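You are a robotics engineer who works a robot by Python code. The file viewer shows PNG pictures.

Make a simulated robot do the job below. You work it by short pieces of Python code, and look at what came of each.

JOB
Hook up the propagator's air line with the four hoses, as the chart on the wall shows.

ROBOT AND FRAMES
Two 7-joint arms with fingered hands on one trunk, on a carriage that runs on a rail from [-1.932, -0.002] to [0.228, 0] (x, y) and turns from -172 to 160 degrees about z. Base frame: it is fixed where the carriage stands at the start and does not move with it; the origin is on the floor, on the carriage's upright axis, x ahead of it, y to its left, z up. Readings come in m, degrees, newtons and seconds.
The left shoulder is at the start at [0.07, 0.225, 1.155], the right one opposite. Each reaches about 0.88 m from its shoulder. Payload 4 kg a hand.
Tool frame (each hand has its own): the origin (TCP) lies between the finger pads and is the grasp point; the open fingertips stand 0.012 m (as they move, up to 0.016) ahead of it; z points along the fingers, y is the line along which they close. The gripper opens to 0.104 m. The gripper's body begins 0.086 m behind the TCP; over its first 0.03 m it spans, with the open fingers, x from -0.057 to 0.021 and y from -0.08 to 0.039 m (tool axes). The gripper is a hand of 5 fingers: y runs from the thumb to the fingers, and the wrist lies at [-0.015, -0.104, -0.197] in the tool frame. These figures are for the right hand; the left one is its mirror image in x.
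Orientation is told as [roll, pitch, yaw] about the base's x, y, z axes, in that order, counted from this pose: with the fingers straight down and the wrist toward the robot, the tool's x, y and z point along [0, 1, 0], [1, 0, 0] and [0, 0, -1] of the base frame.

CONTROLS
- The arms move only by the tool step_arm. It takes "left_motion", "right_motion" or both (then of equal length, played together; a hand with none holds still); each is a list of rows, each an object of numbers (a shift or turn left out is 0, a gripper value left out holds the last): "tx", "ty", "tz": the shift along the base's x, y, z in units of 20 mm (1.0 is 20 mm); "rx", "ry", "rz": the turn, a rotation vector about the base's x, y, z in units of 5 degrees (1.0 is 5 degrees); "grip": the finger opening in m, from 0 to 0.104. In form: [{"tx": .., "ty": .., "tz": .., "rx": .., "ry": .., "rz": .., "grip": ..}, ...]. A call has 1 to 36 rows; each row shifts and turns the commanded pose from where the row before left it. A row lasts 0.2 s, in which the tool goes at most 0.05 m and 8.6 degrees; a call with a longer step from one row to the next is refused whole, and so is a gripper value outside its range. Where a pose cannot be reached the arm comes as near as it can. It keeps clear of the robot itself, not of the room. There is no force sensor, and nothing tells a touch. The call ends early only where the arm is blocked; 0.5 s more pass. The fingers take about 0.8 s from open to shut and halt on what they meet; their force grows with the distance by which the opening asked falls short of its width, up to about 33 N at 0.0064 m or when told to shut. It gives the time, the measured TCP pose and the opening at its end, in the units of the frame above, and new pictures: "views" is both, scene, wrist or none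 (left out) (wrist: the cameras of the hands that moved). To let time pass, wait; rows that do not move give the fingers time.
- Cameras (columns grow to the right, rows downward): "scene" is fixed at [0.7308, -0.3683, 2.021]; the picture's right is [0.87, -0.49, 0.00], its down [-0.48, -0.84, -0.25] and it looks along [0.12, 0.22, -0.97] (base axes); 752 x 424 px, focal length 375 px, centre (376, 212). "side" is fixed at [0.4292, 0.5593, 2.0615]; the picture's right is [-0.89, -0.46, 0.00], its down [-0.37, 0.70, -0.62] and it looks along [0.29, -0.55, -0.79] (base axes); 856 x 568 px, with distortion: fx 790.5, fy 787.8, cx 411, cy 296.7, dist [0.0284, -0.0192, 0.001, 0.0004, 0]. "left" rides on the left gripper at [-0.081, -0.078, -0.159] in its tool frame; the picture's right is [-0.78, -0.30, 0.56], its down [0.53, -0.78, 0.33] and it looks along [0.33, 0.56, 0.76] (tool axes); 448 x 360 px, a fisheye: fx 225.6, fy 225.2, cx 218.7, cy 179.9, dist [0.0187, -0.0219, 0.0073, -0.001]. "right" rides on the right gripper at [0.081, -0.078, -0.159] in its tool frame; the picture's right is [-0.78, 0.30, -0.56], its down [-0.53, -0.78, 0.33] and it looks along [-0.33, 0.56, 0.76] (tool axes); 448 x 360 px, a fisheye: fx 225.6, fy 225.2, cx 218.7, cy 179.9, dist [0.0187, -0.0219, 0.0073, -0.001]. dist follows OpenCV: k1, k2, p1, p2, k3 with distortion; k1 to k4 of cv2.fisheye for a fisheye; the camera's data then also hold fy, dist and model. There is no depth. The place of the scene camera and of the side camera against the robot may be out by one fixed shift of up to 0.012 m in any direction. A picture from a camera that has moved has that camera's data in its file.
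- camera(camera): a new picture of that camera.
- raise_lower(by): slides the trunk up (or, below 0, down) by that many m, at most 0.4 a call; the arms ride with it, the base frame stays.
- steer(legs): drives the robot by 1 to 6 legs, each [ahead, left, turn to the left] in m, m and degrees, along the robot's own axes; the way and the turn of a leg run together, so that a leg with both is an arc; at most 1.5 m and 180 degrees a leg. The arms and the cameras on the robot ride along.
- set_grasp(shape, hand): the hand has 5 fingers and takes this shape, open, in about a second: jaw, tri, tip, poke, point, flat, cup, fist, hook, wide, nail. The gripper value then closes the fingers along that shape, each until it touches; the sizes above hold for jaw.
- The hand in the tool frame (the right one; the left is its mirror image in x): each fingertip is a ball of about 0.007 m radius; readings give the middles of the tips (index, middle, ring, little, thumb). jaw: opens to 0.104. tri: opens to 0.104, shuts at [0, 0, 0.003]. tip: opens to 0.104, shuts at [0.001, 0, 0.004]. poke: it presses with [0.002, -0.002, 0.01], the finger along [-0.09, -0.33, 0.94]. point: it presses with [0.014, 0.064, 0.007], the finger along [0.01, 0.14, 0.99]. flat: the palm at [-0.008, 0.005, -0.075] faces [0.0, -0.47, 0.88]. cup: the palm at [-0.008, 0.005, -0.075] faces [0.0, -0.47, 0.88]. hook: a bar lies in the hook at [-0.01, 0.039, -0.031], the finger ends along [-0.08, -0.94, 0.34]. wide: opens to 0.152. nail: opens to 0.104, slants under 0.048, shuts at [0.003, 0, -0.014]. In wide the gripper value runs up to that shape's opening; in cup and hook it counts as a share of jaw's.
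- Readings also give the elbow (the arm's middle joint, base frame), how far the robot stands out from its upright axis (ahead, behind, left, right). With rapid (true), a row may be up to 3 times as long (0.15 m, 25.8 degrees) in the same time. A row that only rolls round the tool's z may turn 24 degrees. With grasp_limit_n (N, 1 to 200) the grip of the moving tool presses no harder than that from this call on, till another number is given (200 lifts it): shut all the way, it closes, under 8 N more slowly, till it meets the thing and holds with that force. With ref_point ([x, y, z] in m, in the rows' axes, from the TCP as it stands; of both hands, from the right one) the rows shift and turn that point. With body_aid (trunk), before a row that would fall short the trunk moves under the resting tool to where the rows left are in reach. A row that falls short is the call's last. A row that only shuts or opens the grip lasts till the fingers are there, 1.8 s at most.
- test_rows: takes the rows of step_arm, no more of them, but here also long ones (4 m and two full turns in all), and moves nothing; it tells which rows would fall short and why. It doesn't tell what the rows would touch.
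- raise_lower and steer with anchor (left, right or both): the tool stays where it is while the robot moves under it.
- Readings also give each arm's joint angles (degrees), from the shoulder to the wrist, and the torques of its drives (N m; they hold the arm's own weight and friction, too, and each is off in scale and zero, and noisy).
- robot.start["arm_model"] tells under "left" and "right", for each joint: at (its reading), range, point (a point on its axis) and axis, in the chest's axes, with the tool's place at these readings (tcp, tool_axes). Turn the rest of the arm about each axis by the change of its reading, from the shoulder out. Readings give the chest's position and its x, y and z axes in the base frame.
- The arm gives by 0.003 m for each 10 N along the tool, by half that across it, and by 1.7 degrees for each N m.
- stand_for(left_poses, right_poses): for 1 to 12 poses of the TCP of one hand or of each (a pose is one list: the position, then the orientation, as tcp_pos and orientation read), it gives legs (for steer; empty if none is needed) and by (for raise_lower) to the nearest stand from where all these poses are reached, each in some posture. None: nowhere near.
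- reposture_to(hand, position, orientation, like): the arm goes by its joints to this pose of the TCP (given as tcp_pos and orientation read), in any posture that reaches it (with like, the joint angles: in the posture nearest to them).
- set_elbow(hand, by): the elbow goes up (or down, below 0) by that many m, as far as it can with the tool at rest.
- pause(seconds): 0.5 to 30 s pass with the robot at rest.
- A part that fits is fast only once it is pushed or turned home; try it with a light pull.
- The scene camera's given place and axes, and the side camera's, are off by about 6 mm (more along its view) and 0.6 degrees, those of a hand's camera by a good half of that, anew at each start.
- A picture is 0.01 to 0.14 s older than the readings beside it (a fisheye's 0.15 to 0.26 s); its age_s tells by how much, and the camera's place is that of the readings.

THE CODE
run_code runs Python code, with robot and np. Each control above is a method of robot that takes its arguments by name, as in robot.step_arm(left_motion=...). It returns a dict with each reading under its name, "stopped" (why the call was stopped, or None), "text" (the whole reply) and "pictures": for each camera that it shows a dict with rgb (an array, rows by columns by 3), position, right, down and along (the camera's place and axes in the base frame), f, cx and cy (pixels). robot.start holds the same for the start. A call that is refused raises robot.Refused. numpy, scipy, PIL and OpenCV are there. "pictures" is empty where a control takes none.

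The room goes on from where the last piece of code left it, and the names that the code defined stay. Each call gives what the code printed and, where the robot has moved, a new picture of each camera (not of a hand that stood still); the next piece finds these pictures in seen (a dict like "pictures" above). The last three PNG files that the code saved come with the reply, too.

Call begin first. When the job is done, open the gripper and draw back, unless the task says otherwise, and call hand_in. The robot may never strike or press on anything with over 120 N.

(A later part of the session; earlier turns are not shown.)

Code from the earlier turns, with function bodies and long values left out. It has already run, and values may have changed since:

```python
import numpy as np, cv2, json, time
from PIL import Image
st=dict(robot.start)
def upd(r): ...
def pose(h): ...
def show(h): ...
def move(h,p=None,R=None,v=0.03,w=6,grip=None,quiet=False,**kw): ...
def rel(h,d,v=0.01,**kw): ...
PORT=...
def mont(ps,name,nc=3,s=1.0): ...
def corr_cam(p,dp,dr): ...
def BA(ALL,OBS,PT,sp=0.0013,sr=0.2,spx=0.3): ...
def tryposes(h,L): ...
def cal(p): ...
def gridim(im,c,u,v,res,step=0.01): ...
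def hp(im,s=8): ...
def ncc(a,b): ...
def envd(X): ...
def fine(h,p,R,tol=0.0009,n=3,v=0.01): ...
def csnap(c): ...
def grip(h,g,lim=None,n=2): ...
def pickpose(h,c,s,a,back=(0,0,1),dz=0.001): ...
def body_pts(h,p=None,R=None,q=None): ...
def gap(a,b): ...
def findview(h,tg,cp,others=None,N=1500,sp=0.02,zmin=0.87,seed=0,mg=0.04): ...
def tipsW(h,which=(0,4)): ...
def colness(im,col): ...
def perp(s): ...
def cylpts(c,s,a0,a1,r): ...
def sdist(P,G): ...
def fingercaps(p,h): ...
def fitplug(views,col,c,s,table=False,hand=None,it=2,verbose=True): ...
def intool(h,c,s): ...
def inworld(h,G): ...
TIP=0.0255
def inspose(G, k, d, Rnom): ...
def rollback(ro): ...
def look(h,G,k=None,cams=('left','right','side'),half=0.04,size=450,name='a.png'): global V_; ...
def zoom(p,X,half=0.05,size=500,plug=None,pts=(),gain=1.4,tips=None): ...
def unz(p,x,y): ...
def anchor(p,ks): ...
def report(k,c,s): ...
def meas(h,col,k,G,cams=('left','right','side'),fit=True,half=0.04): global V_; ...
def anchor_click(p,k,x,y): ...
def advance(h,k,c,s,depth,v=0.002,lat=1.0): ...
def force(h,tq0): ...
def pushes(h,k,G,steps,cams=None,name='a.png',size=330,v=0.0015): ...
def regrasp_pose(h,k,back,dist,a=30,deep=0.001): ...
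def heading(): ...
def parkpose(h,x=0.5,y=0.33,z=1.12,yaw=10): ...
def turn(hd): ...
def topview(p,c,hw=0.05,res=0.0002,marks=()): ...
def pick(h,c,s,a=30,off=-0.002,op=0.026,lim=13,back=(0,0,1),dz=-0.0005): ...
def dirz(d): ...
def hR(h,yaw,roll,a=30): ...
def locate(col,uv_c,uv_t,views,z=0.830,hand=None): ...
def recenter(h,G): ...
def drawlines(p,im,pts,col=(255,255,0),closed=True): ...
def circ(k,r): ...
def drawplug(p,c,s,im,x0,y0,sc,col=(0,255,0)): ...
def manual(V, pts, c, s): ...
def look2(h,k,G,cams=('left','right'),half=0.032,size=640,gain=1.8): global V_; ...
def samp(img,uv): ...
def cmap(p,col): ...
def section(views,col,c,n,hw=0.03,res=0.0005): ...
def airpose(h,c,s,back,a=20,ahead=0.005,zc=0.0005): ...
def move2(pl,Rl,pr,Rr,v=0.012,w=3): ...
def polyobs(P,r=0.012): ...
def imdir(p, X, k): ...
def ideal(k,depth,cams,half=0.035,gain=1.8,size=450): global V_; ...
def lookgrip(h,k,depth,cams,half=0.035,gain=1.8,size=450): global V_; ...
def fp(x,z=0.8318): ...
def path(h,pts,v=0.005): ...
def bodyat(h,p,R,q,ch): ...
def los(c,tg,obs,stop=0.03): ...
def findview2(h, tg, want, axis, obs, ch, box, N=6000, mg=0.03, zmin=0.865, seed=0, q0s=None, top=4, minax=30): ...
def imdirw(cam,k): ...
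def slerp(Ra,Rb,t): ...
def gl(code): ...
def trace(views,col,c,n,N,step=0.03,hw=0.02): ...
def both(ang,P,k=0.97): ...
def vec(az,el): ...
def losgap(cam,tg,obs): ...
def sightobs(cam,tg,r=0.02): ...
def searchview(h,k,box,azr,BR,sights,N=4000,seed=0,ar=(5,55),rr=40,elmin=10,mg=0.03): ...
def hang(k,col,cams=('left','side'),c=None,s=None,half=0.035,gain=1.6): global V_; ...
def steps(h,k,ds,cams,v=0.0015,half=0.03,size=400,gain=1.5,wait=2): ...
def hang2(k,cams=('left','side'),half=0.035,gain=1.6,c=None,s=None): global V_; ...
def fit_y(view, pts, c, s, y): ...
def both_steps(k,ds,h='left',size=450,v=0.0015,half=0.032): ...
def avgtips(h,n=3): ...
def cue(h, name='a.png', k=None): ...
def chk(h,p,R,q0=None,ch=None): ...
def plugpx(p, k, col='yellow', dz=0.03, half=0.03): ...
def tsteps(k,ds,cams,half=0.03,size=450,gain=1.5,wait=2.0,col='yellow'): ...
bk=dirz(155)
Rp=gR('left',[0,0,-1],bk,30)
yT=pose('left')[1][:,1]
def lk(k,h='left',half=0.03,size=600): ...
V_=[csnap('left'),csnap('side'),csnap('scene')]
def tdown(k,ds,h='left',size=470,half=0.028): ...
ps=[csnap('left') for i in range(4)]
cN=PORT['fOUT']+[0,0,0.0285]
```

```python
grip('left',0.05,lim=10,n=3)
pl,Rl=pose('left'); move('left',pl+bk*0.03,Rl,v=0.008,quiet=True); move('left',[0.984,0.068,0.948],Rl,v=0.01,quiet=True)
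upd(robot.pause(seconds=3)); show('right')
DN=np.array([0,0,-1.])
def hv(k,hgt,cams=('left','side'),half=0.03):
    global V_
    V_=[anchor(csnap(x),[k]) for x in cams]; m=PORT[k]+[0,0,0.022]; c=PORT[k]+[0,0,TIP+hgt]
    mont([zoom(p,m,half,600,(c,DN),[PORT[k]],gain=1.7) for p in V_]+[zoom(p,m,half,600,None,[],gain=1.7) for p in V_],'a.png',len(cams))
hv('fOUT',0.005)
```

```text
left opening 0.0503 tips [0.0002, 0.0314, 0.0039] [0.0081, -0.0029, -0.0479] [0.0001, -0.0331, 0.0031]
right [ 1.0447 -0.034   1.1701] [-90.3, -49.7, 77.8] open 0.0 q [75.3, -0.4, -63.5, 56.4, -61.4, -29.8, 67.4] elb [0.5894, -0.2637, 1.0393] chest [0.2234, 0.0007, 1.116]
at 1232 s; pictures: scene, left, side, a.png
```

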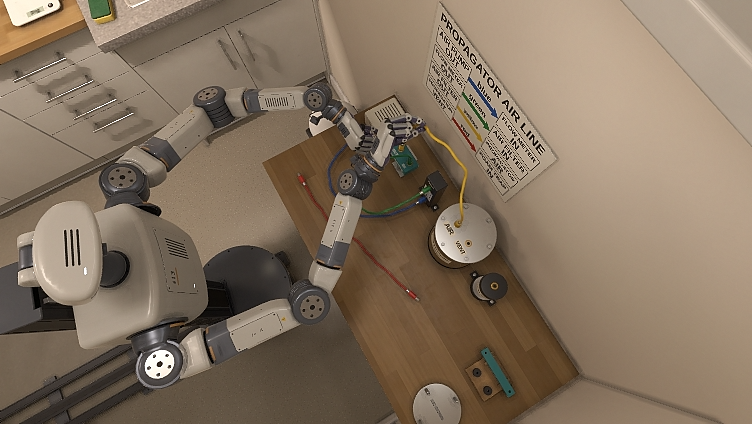

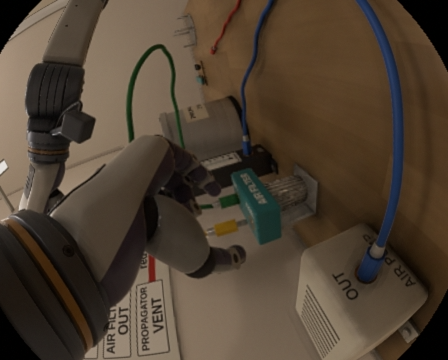

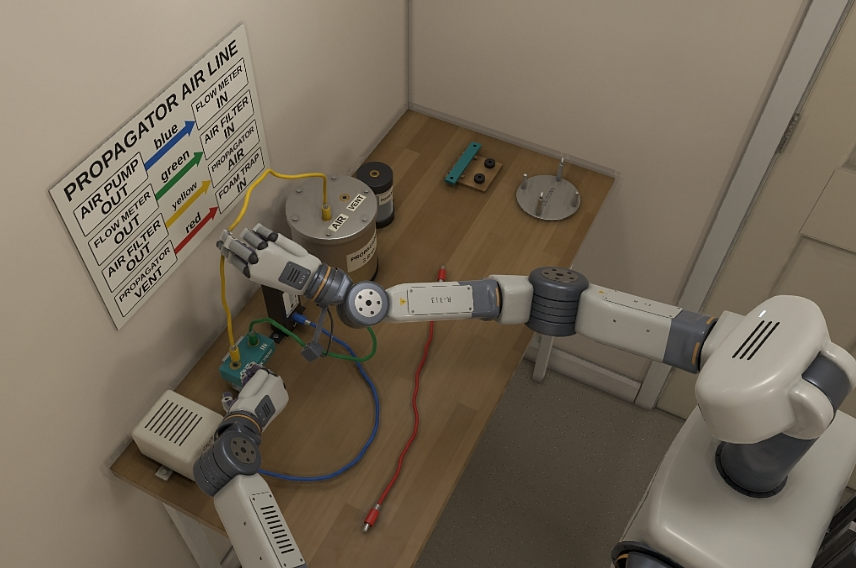

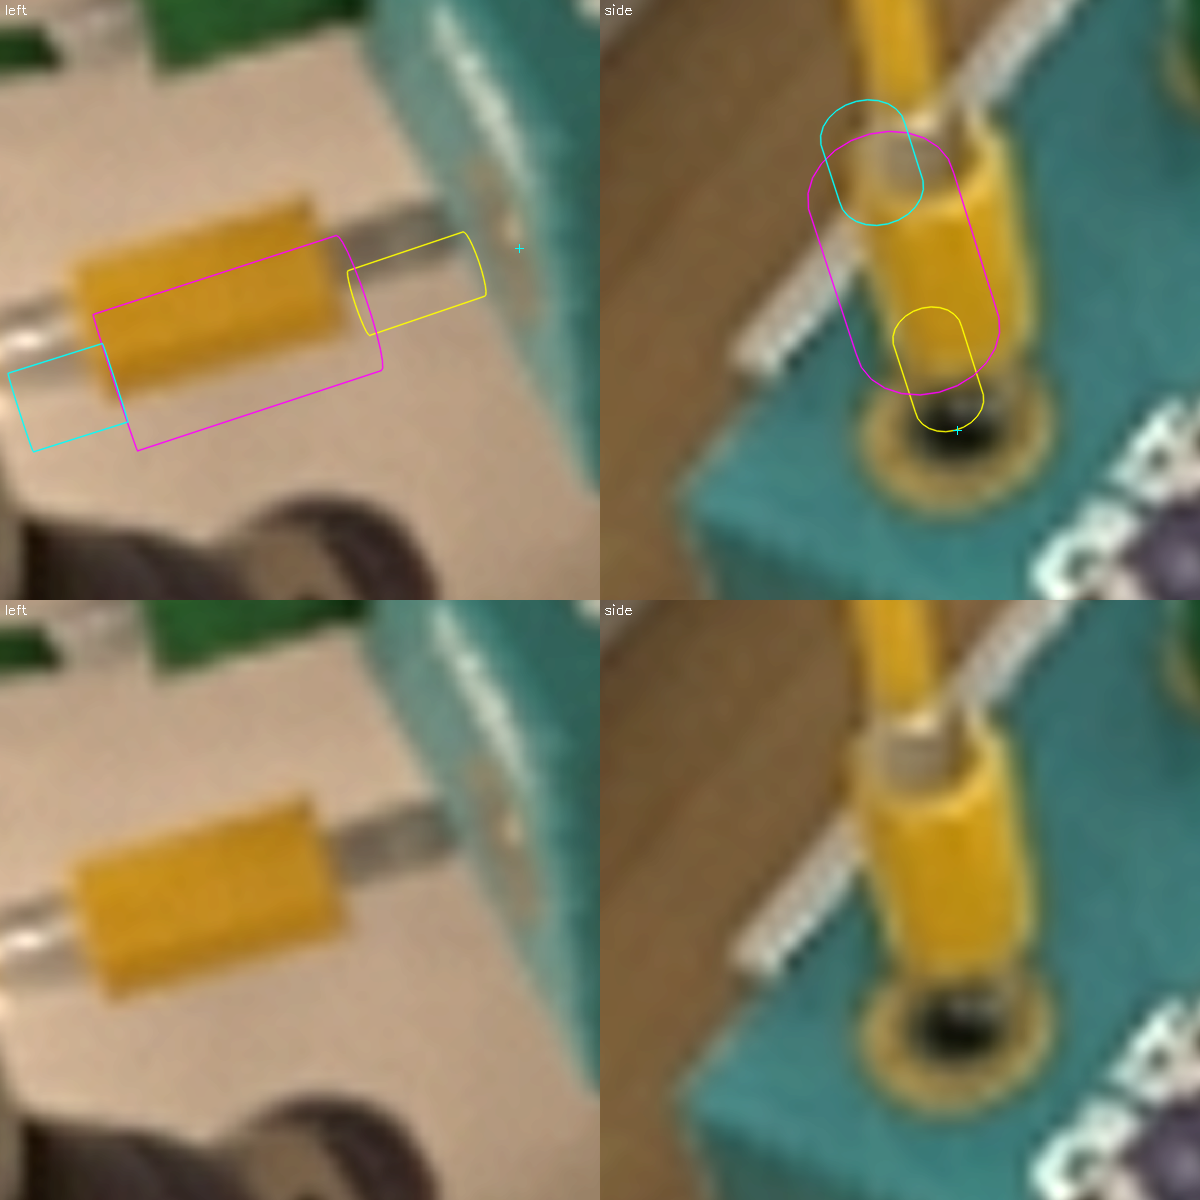

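```python
anchor_click(V_[0],'fOUT',507,243)
c,s=manual(V_,[(0,455,225,0.0255),(0,330,265,0.013),(0,92,333,-0.013),(1,925-600,160,-0.013),(1,965-600,315,0.013)],PORT['fOUT']+[0,0,0.031],DN)
report('fOUT',c,s); t=c+s*TIP-PORT['fOUT']; t=(t+(c+DN*TIP-PORT['fOUT']))/2
rel('right',[-t[0],-t[1]-0.0005,0],v=0.001); upd(robot.raise_lower(by=-(t[2]-0.0025))); upd(robot.pause(seconds=4))
hv('fOUT',0.0025)
```

```text
manual [1.0424 0.0192 0.9426] [-0.0108  0.0563 -0.9984] tip [1.0421 0.0206 0.9172] res 0.57
tip rel port mm [-1.9 -3.   4.8] depth -4.8 angle 3.3 s [-0.0108  0.0563 -0.9984]
at 1237 s; pictures: scene, side, a.png
```

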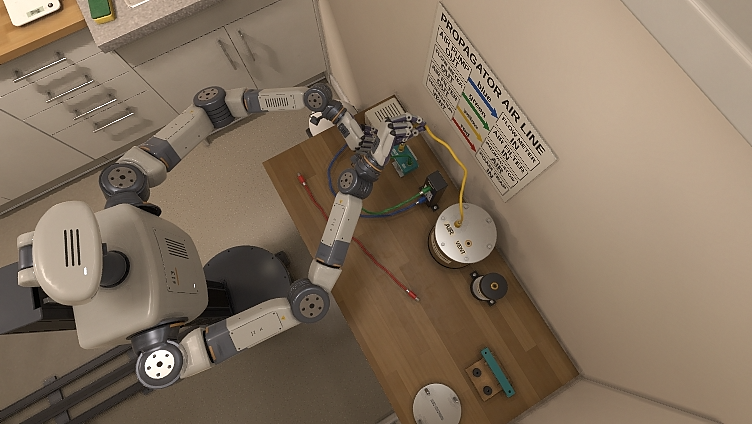

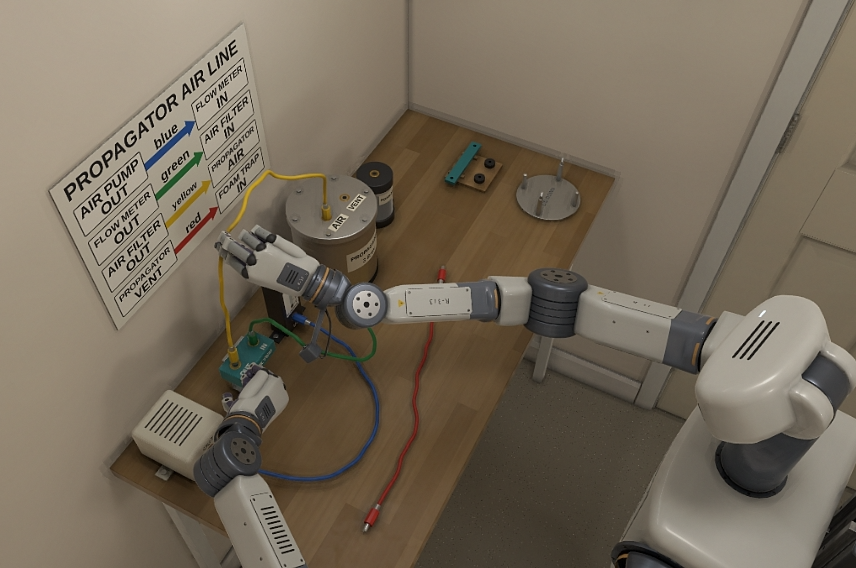

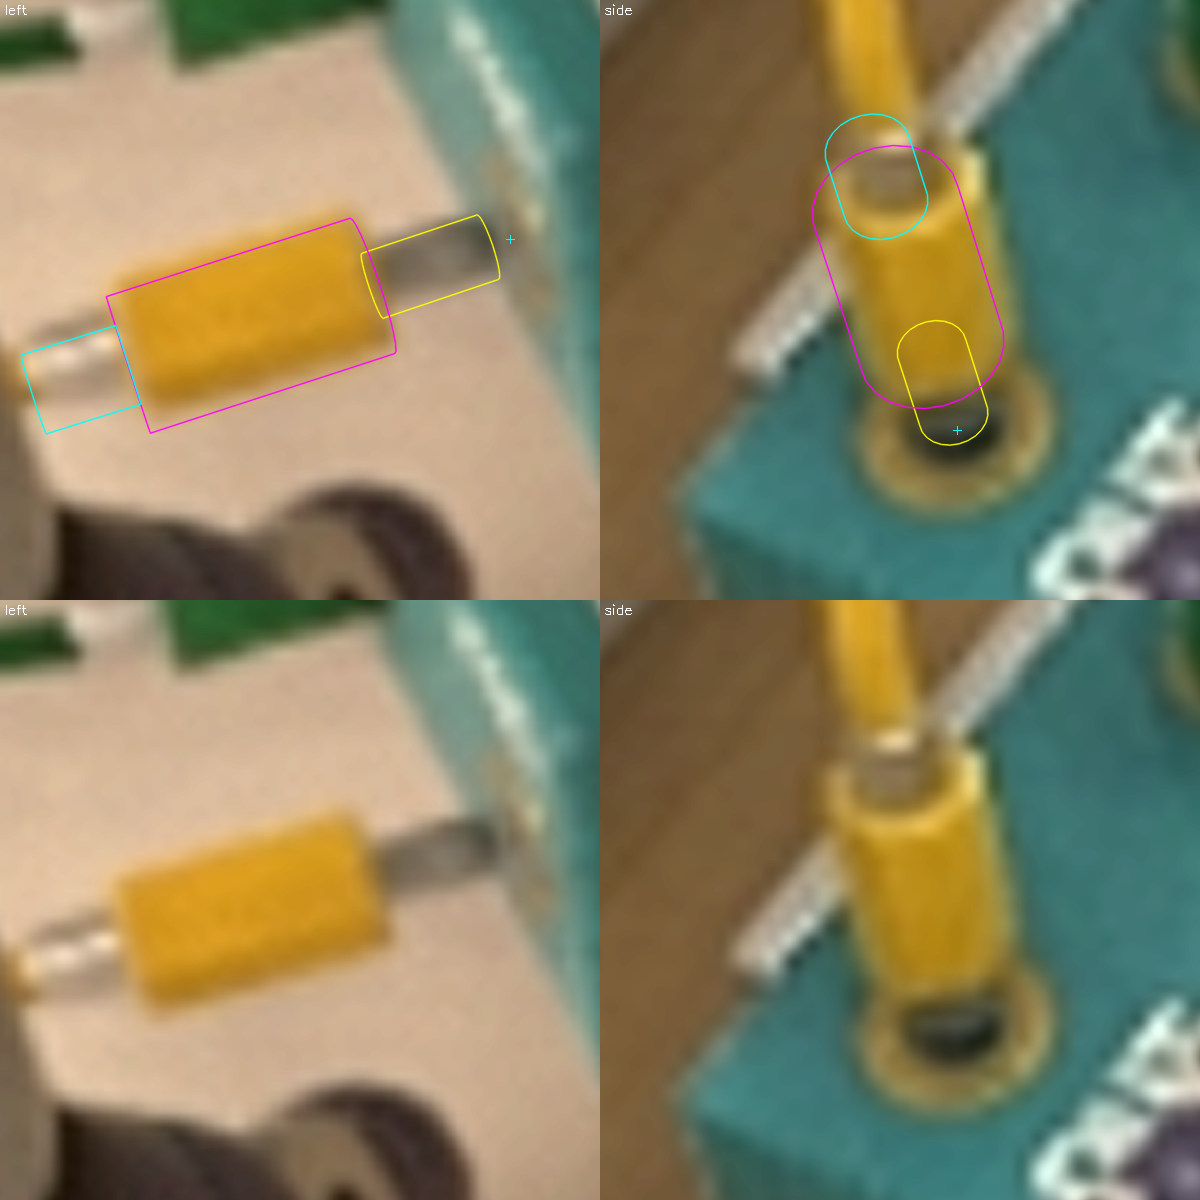

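```python
tsteps('fOUT',[-0.002,-0.0015,-0.001],['left','side'],size=480,wait=2.5,half=0.028,gain=1.7)
```

```text
-0.002 1.116 [1.0485, -0.0324, 1.166] [0.9849, 0.0674, 0.9441]
-0.0015 1.1147 [1.048, -0.0314, 1.1659] [0.9839, 0.0663, 0.9425]
-0.001 1.1147 [1.0492, -0.0322, 1.1643] [0.9836, 0.0674, 0.9409]
at 1247 s; pictures: scene, right, left, side, a.png
```

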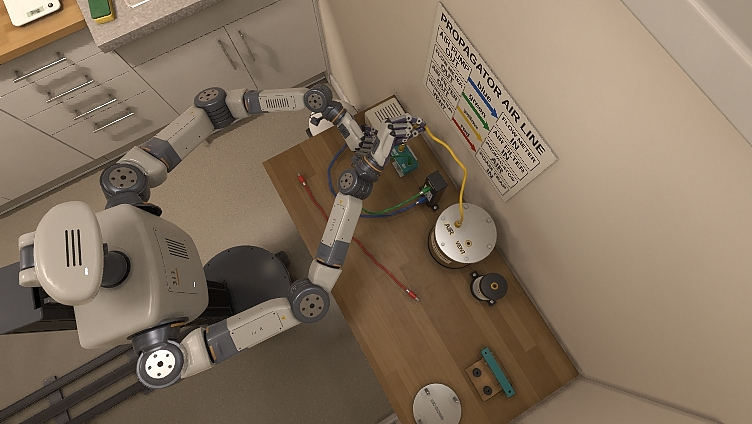

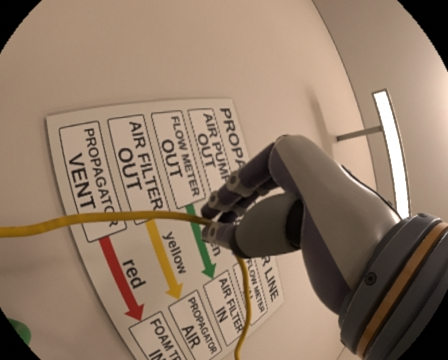

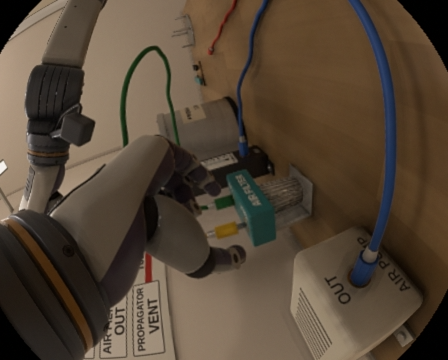

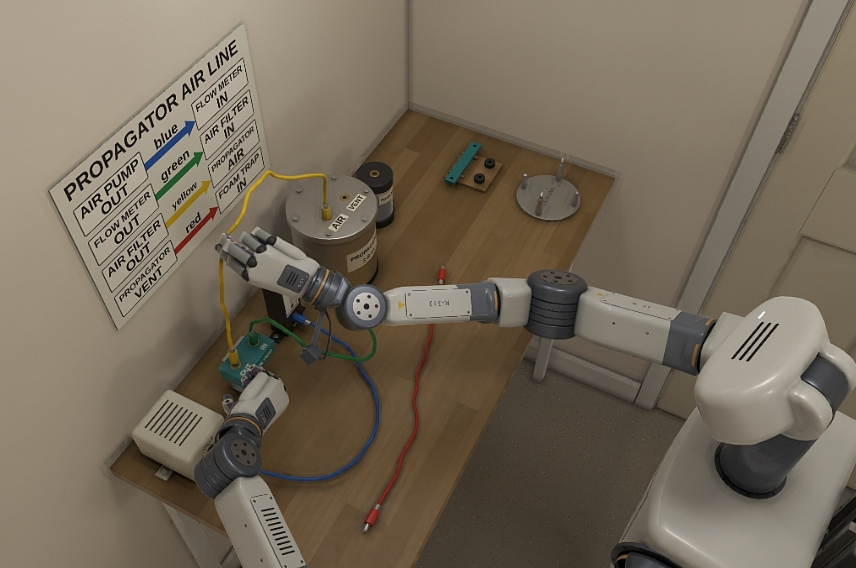

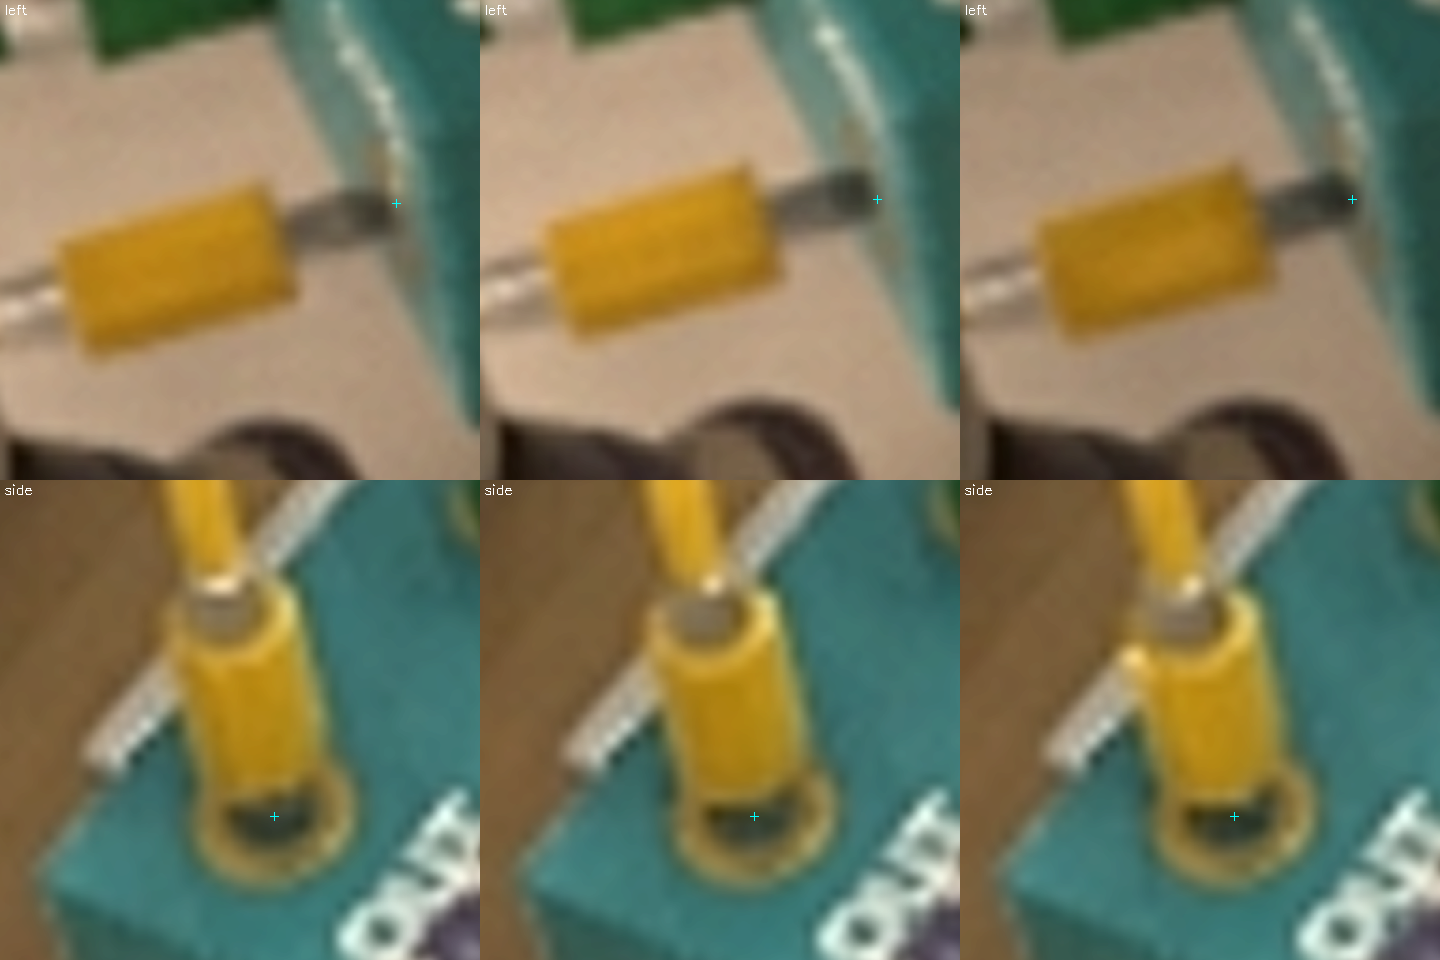

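```python
tsteps('fOUT',[-0.001,-0.001,-0.001],['left','side'],size=480,wait=1.5,half=0.028,gain=1.7)
```

```text
-0.001 1.1119 [1.047, -0.0324, 1.1634] [0.9848, 0.0671, 0.9399]
-0.001 1.1119 [1.048, -0.0314, 1.1633] [0.9844, 0.0675, 0.9392]
-0.001 1.1091 [1.0467, -0.0315, 1.1624] [0.9852, 0.0666, 0.9382]
at 1253 s; pictures: scene, right, left, side, a.png
```

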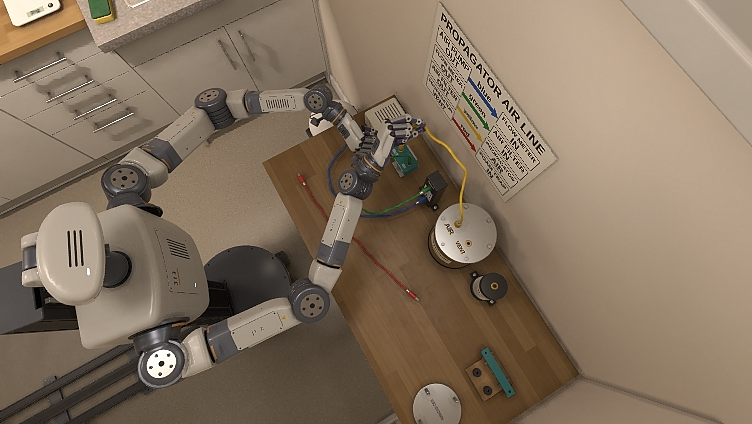

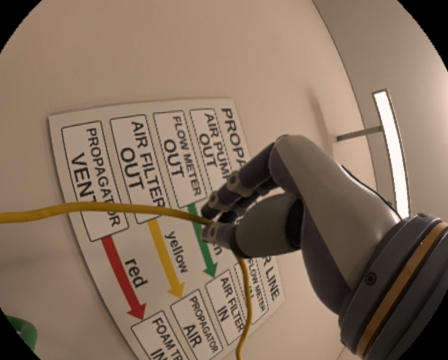

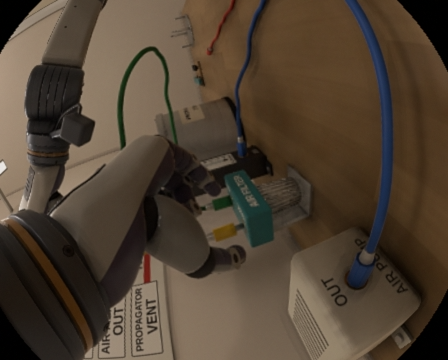

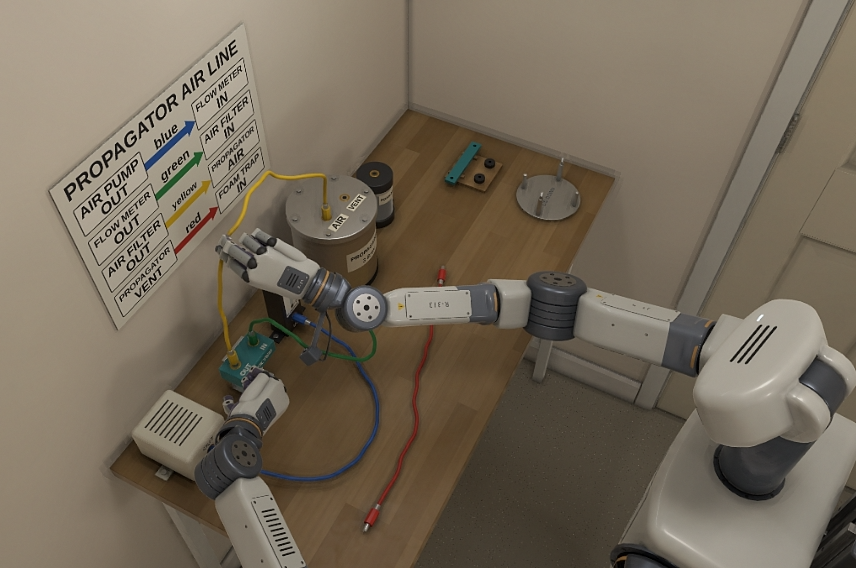

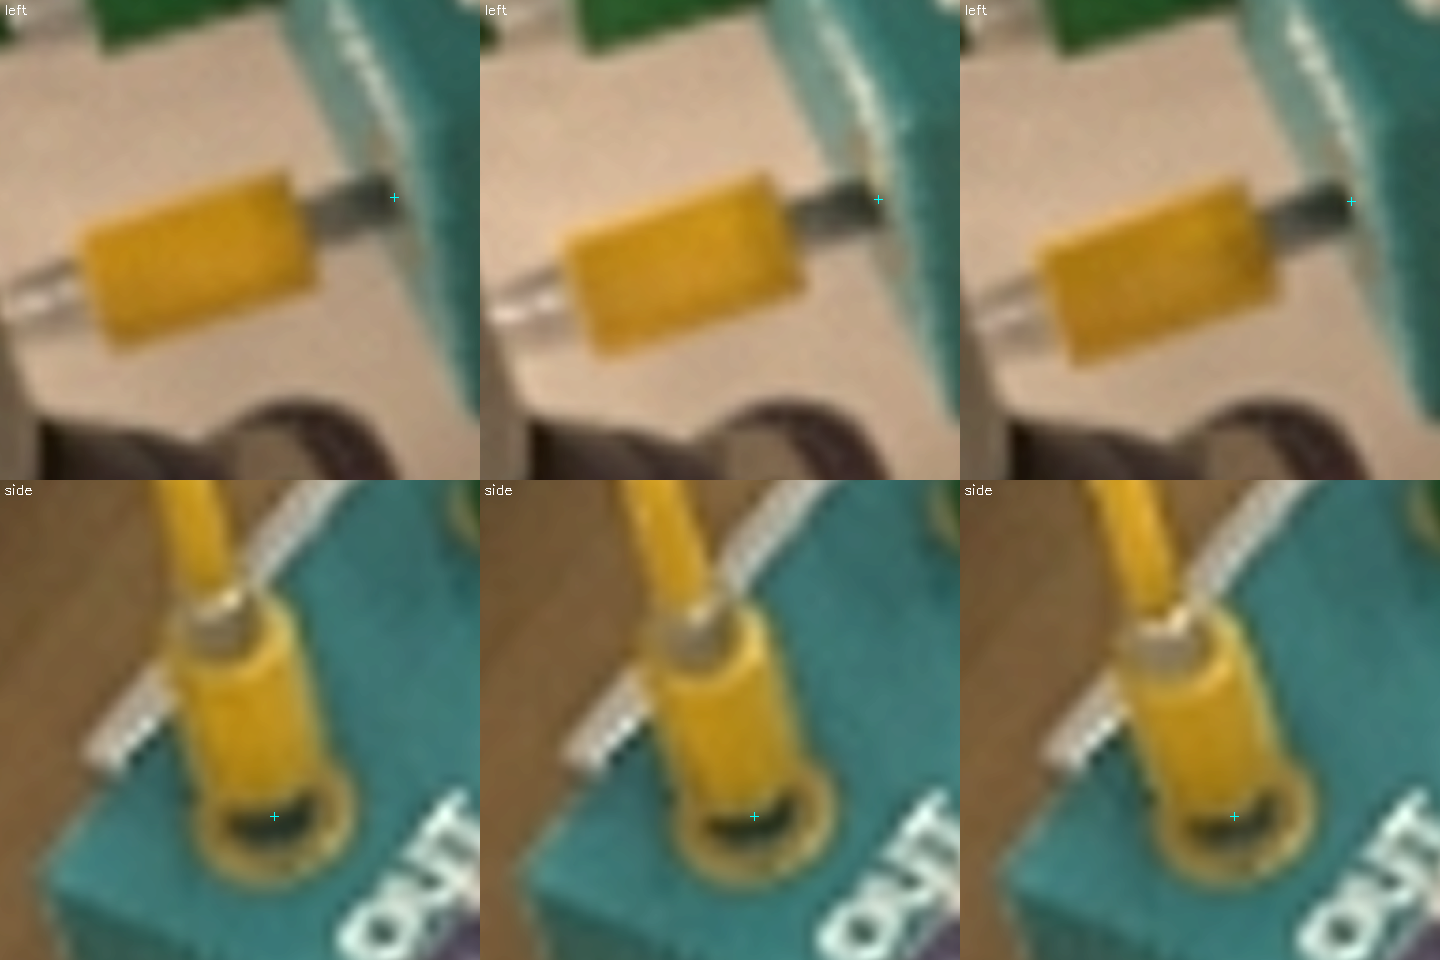

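```python
Tt=PORT['fOUT']+[0,0,0.0265]-bk*0.002+np.array([0.0004,0.0008,0])
Pp=Tt-Rp@np.array([0,0,0.003])
grip('left',0.034)
move('left',Pp+bk*0.03+[0,0,0.004],Rp,v=0.008,quiet=True); move('left',Pp,Rp,v=0.004,quiet=True)
for i in range(3):
    M=avgtips('left'); print('tips err',np.round((M-Tt)*1000,1))
    if np.linalg.norm(M-Tt)<0.0008: break
    rel('left',(Tt-M)*0.7,v=0.002)
upd(robot.step_arm(left_motion=[{'grip':0.022},{},{}],grasp_limit_n=6))
v0,im0=cue('left',k='fOUT')
grip('left',0.0,lim=5,n=4); v_,im=cue('left',k='fOUT'); mont([im0,im],'a.png',2); print(np.round((np.mean(tipsW('left'),0)-Tt)*1000,1))
```

```text
left opening 0.0325 tips [-0.0007, 0.0239, 0.0039] [0.0076, -0.0034, -0.0471] [0.0004, -0.026, 0.0034]
tips err [ 0.8 -1.1  1.7]
tips err [-0.1  0.9  0.2]
tips err [0.6 0.2 0.1]
left opening 0.011 tips [-0.0013, 0.0113, 0.0043] [0.008, -0.0031, -0.0557] [0.0006, -0.014, 0.0028]
[-0.3  0.  -0.3]
at 1265 s; pictures: scene, left, side, a.png
```

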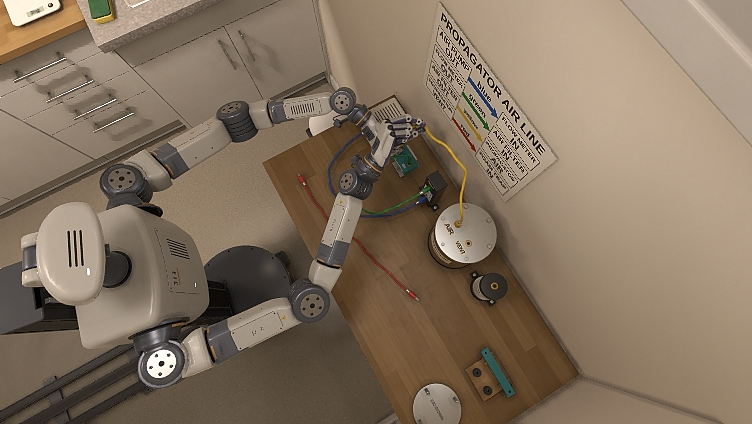

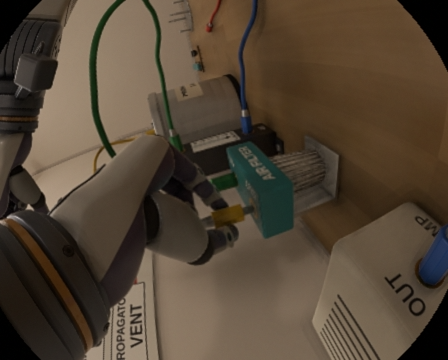

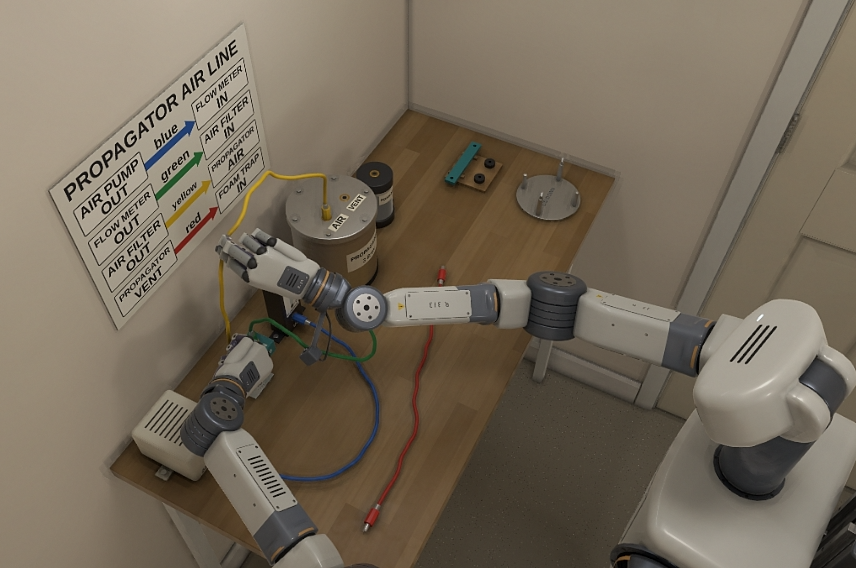

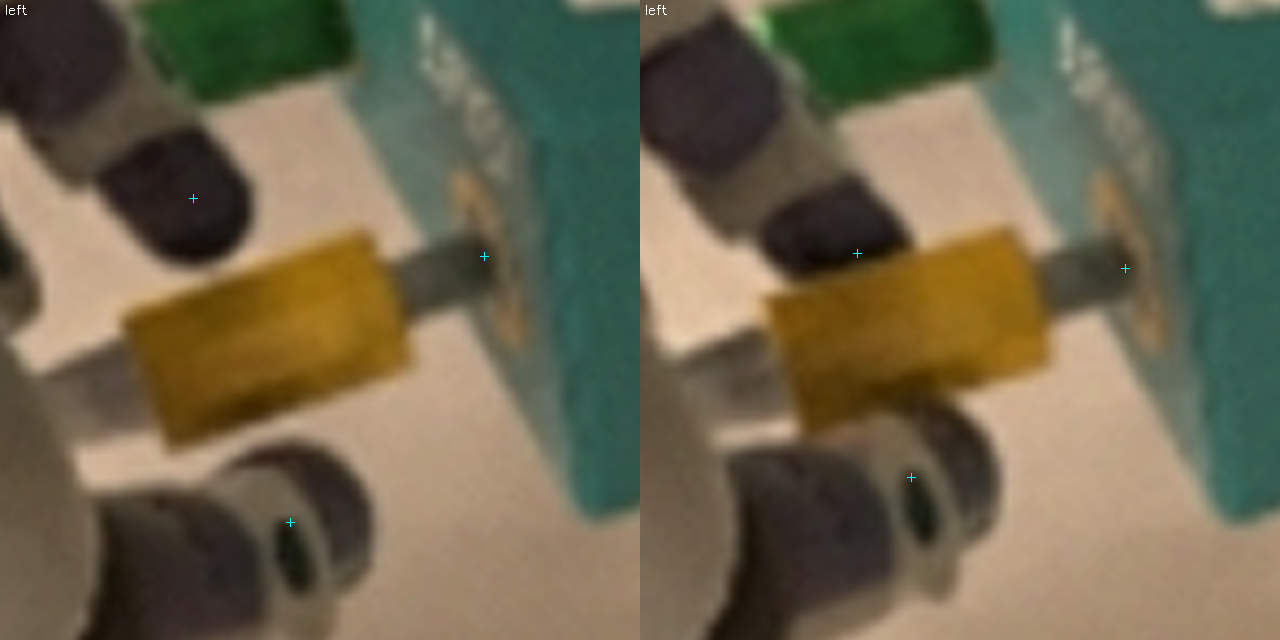

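```python
grip('left',0.0,lim=10,n=3)
tdown('fOUT',[-0.002,-0.002,-0.002,-0.002])
```

```text
left opening 0.007 tips [-0.0013, 0.0113, 0.0043] [0.0073, -0.0033, -0.0569] [-0.0001, -0.0131, 0.003]
-0.002 F [ 1.  -1.2 -1.7] open 0.0081 [ 1.7  1.2 24.5]
-0.002 F [ 0.2 -0.4 -3.8] open 0.0074 [ 1.4 -2.  25. ]
-0.002 F [ 0.1 -0.7 -5.5] open 0.0073 [ 2.4 -0.8 23.6]
-0.002 F [-0.3 -0.9 -6.6] open 0.0079 [ 1.3  0.7 22.7]
at 1272 s; pictures: scene, right, left, side, a.png
```

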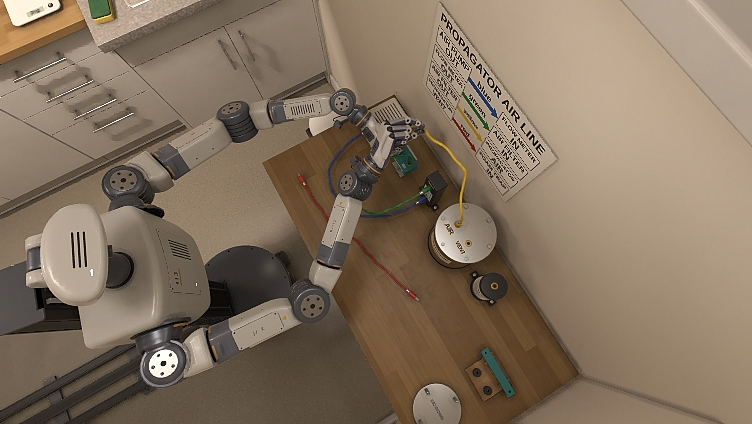

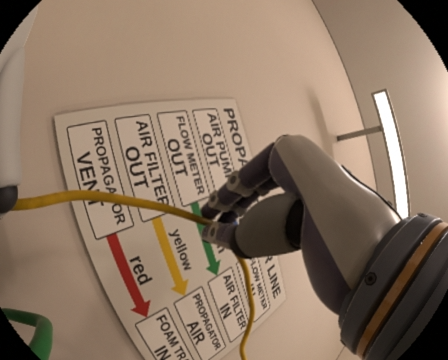

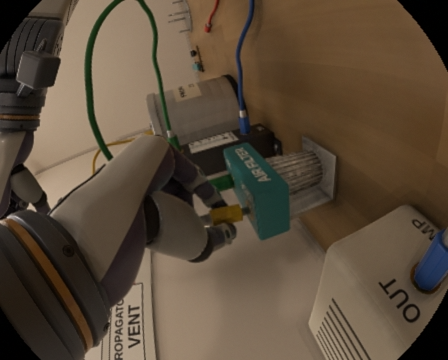

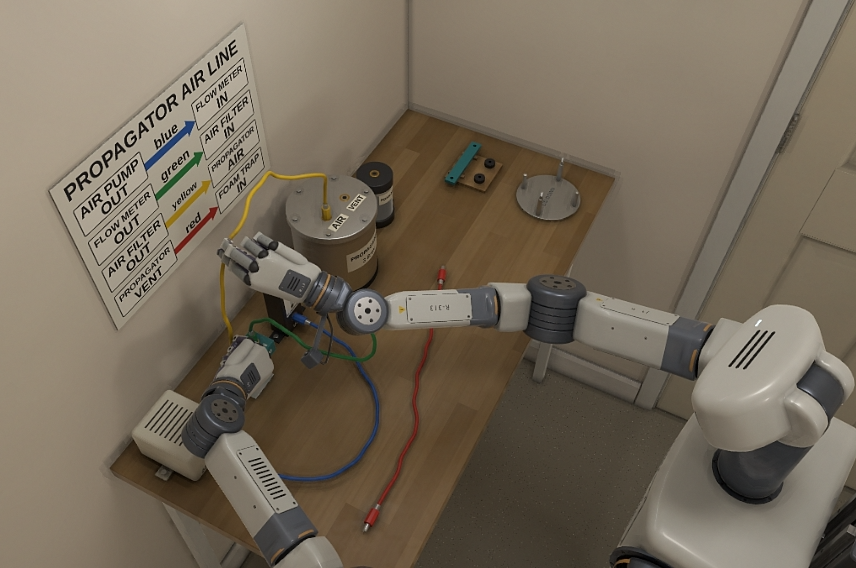

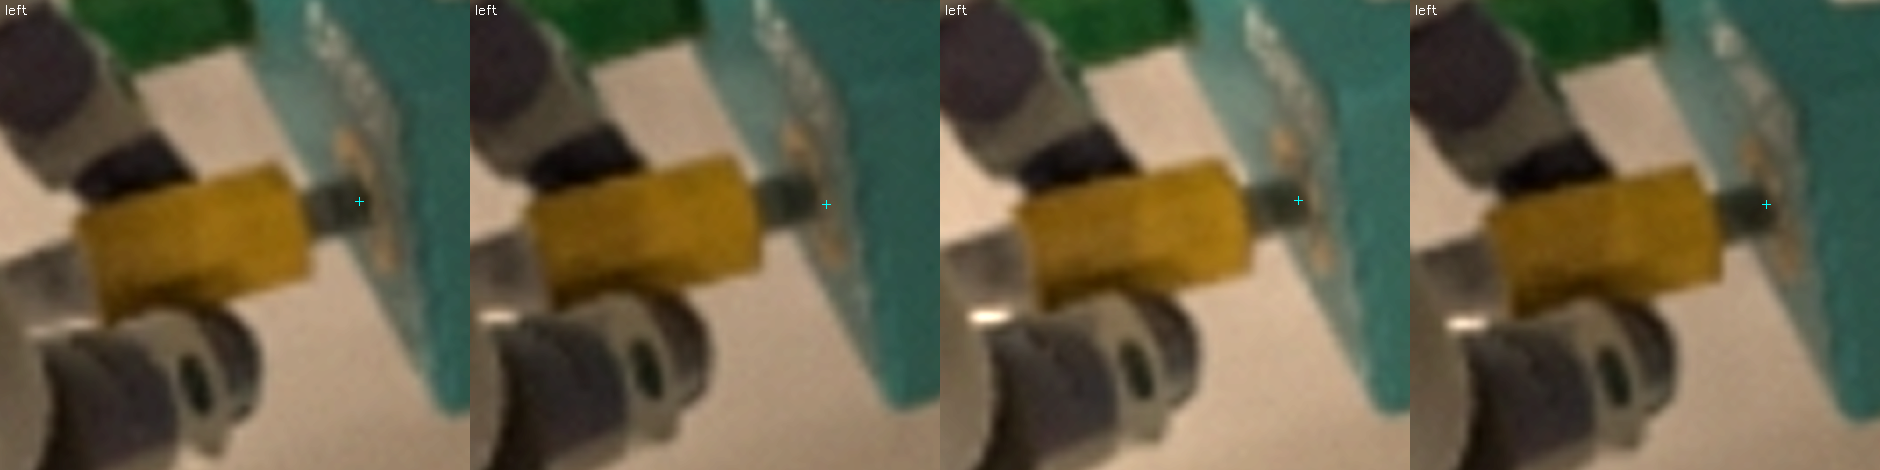

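```python
d=-bk*0.0013-yT*0.0007
tdown('fOUT',[d+[0,0,0.001],d,d*0.6])
```

```text
[0.0015 0.0001 0.001 ] F [0.9 0.6 0.8] open 0.0087 [ 1.2 -1.9 21.9]
[ 0.0015  0.0001 -0.    ] F [1.7 0.6 1.4] open 0.0088 [ 3.6 -1.3 21.3]
[ 0.0009  0.0001 -0.    ] F [1.8 0.7 1.8] open 0.0088 [ 6.1 -2.7 22.1]
at 1275 s; pictures: scene, left, side, a.png
```

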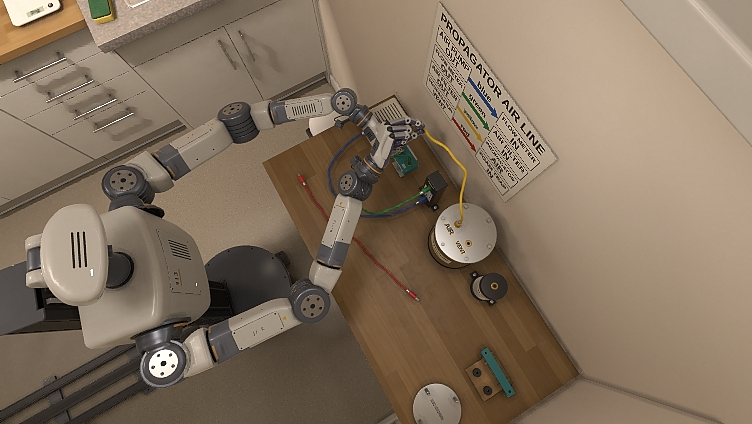

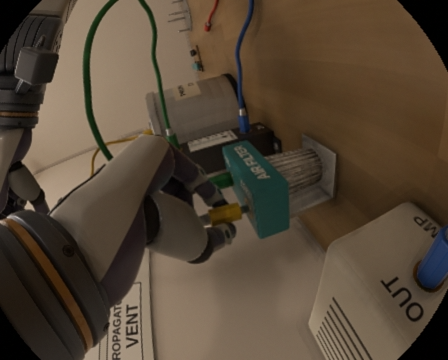

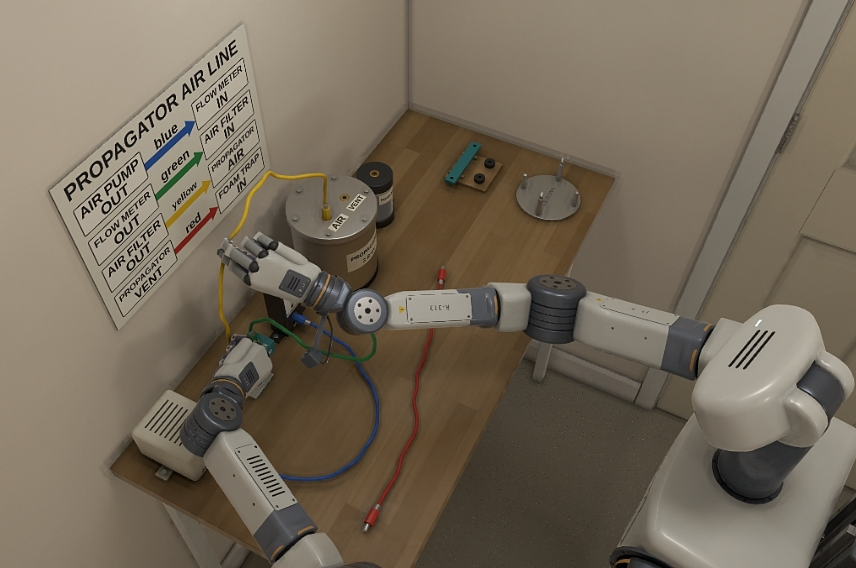

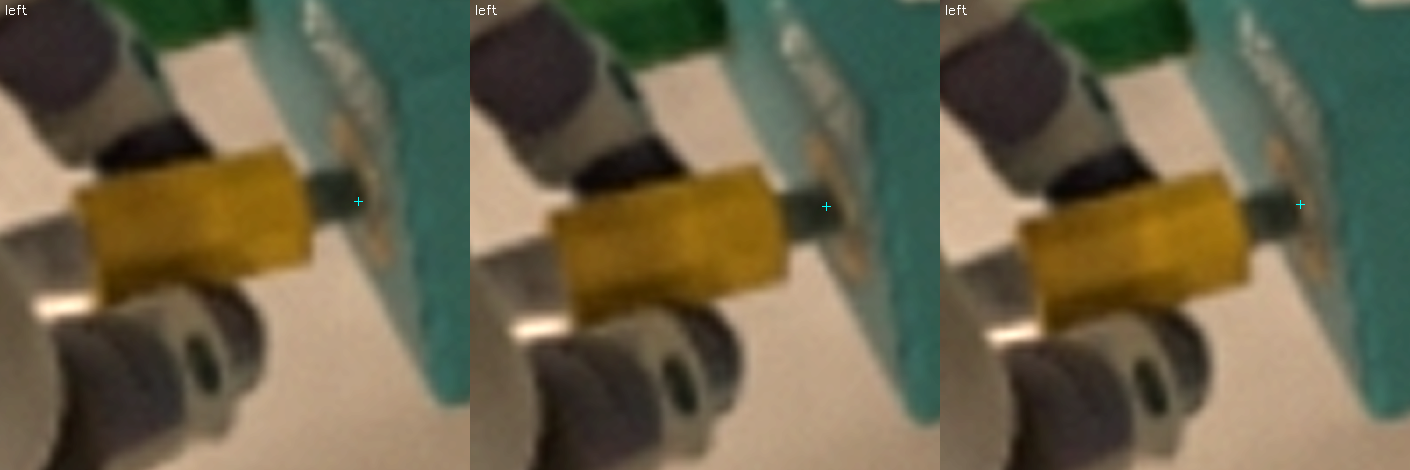

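```python
grip('left',0.0,lim=4,n=2); upd(robot.raise_lower(by=0.004)); a=lk('fOUT')
upd(robot.step_arm(left_motion=[{'grip':0.016},{},{'grip':0.034},{},{}],grasp_limit_n=4)); upd(robot.pause(seconds=1)); b=lk('fOUT')
pl,Rl=pose('left'); move('left',pl+bk*0.035,Rp,v=0.006,quiet=True); move('left',[0.984,0.068,0.945],Rp,v=0.01,grip=0.05,quiet=True); upd(robot.pause(seconds=1))
hv('fOUT',-0.005); c_=np.array(Image.open('a.png')); mont([np.vstack([a,b]),c_[:,:600],c_[:,600:]],'a.png',3)
```

```text
left opening 0.0076 tips [-0.0003, 0.01, 0.0036] [0.0083, -0.0027, -0.0574] [0.0011, -0.0123, 0.0036]
at 1284 s; pictures: scene, left, side, a.png
```

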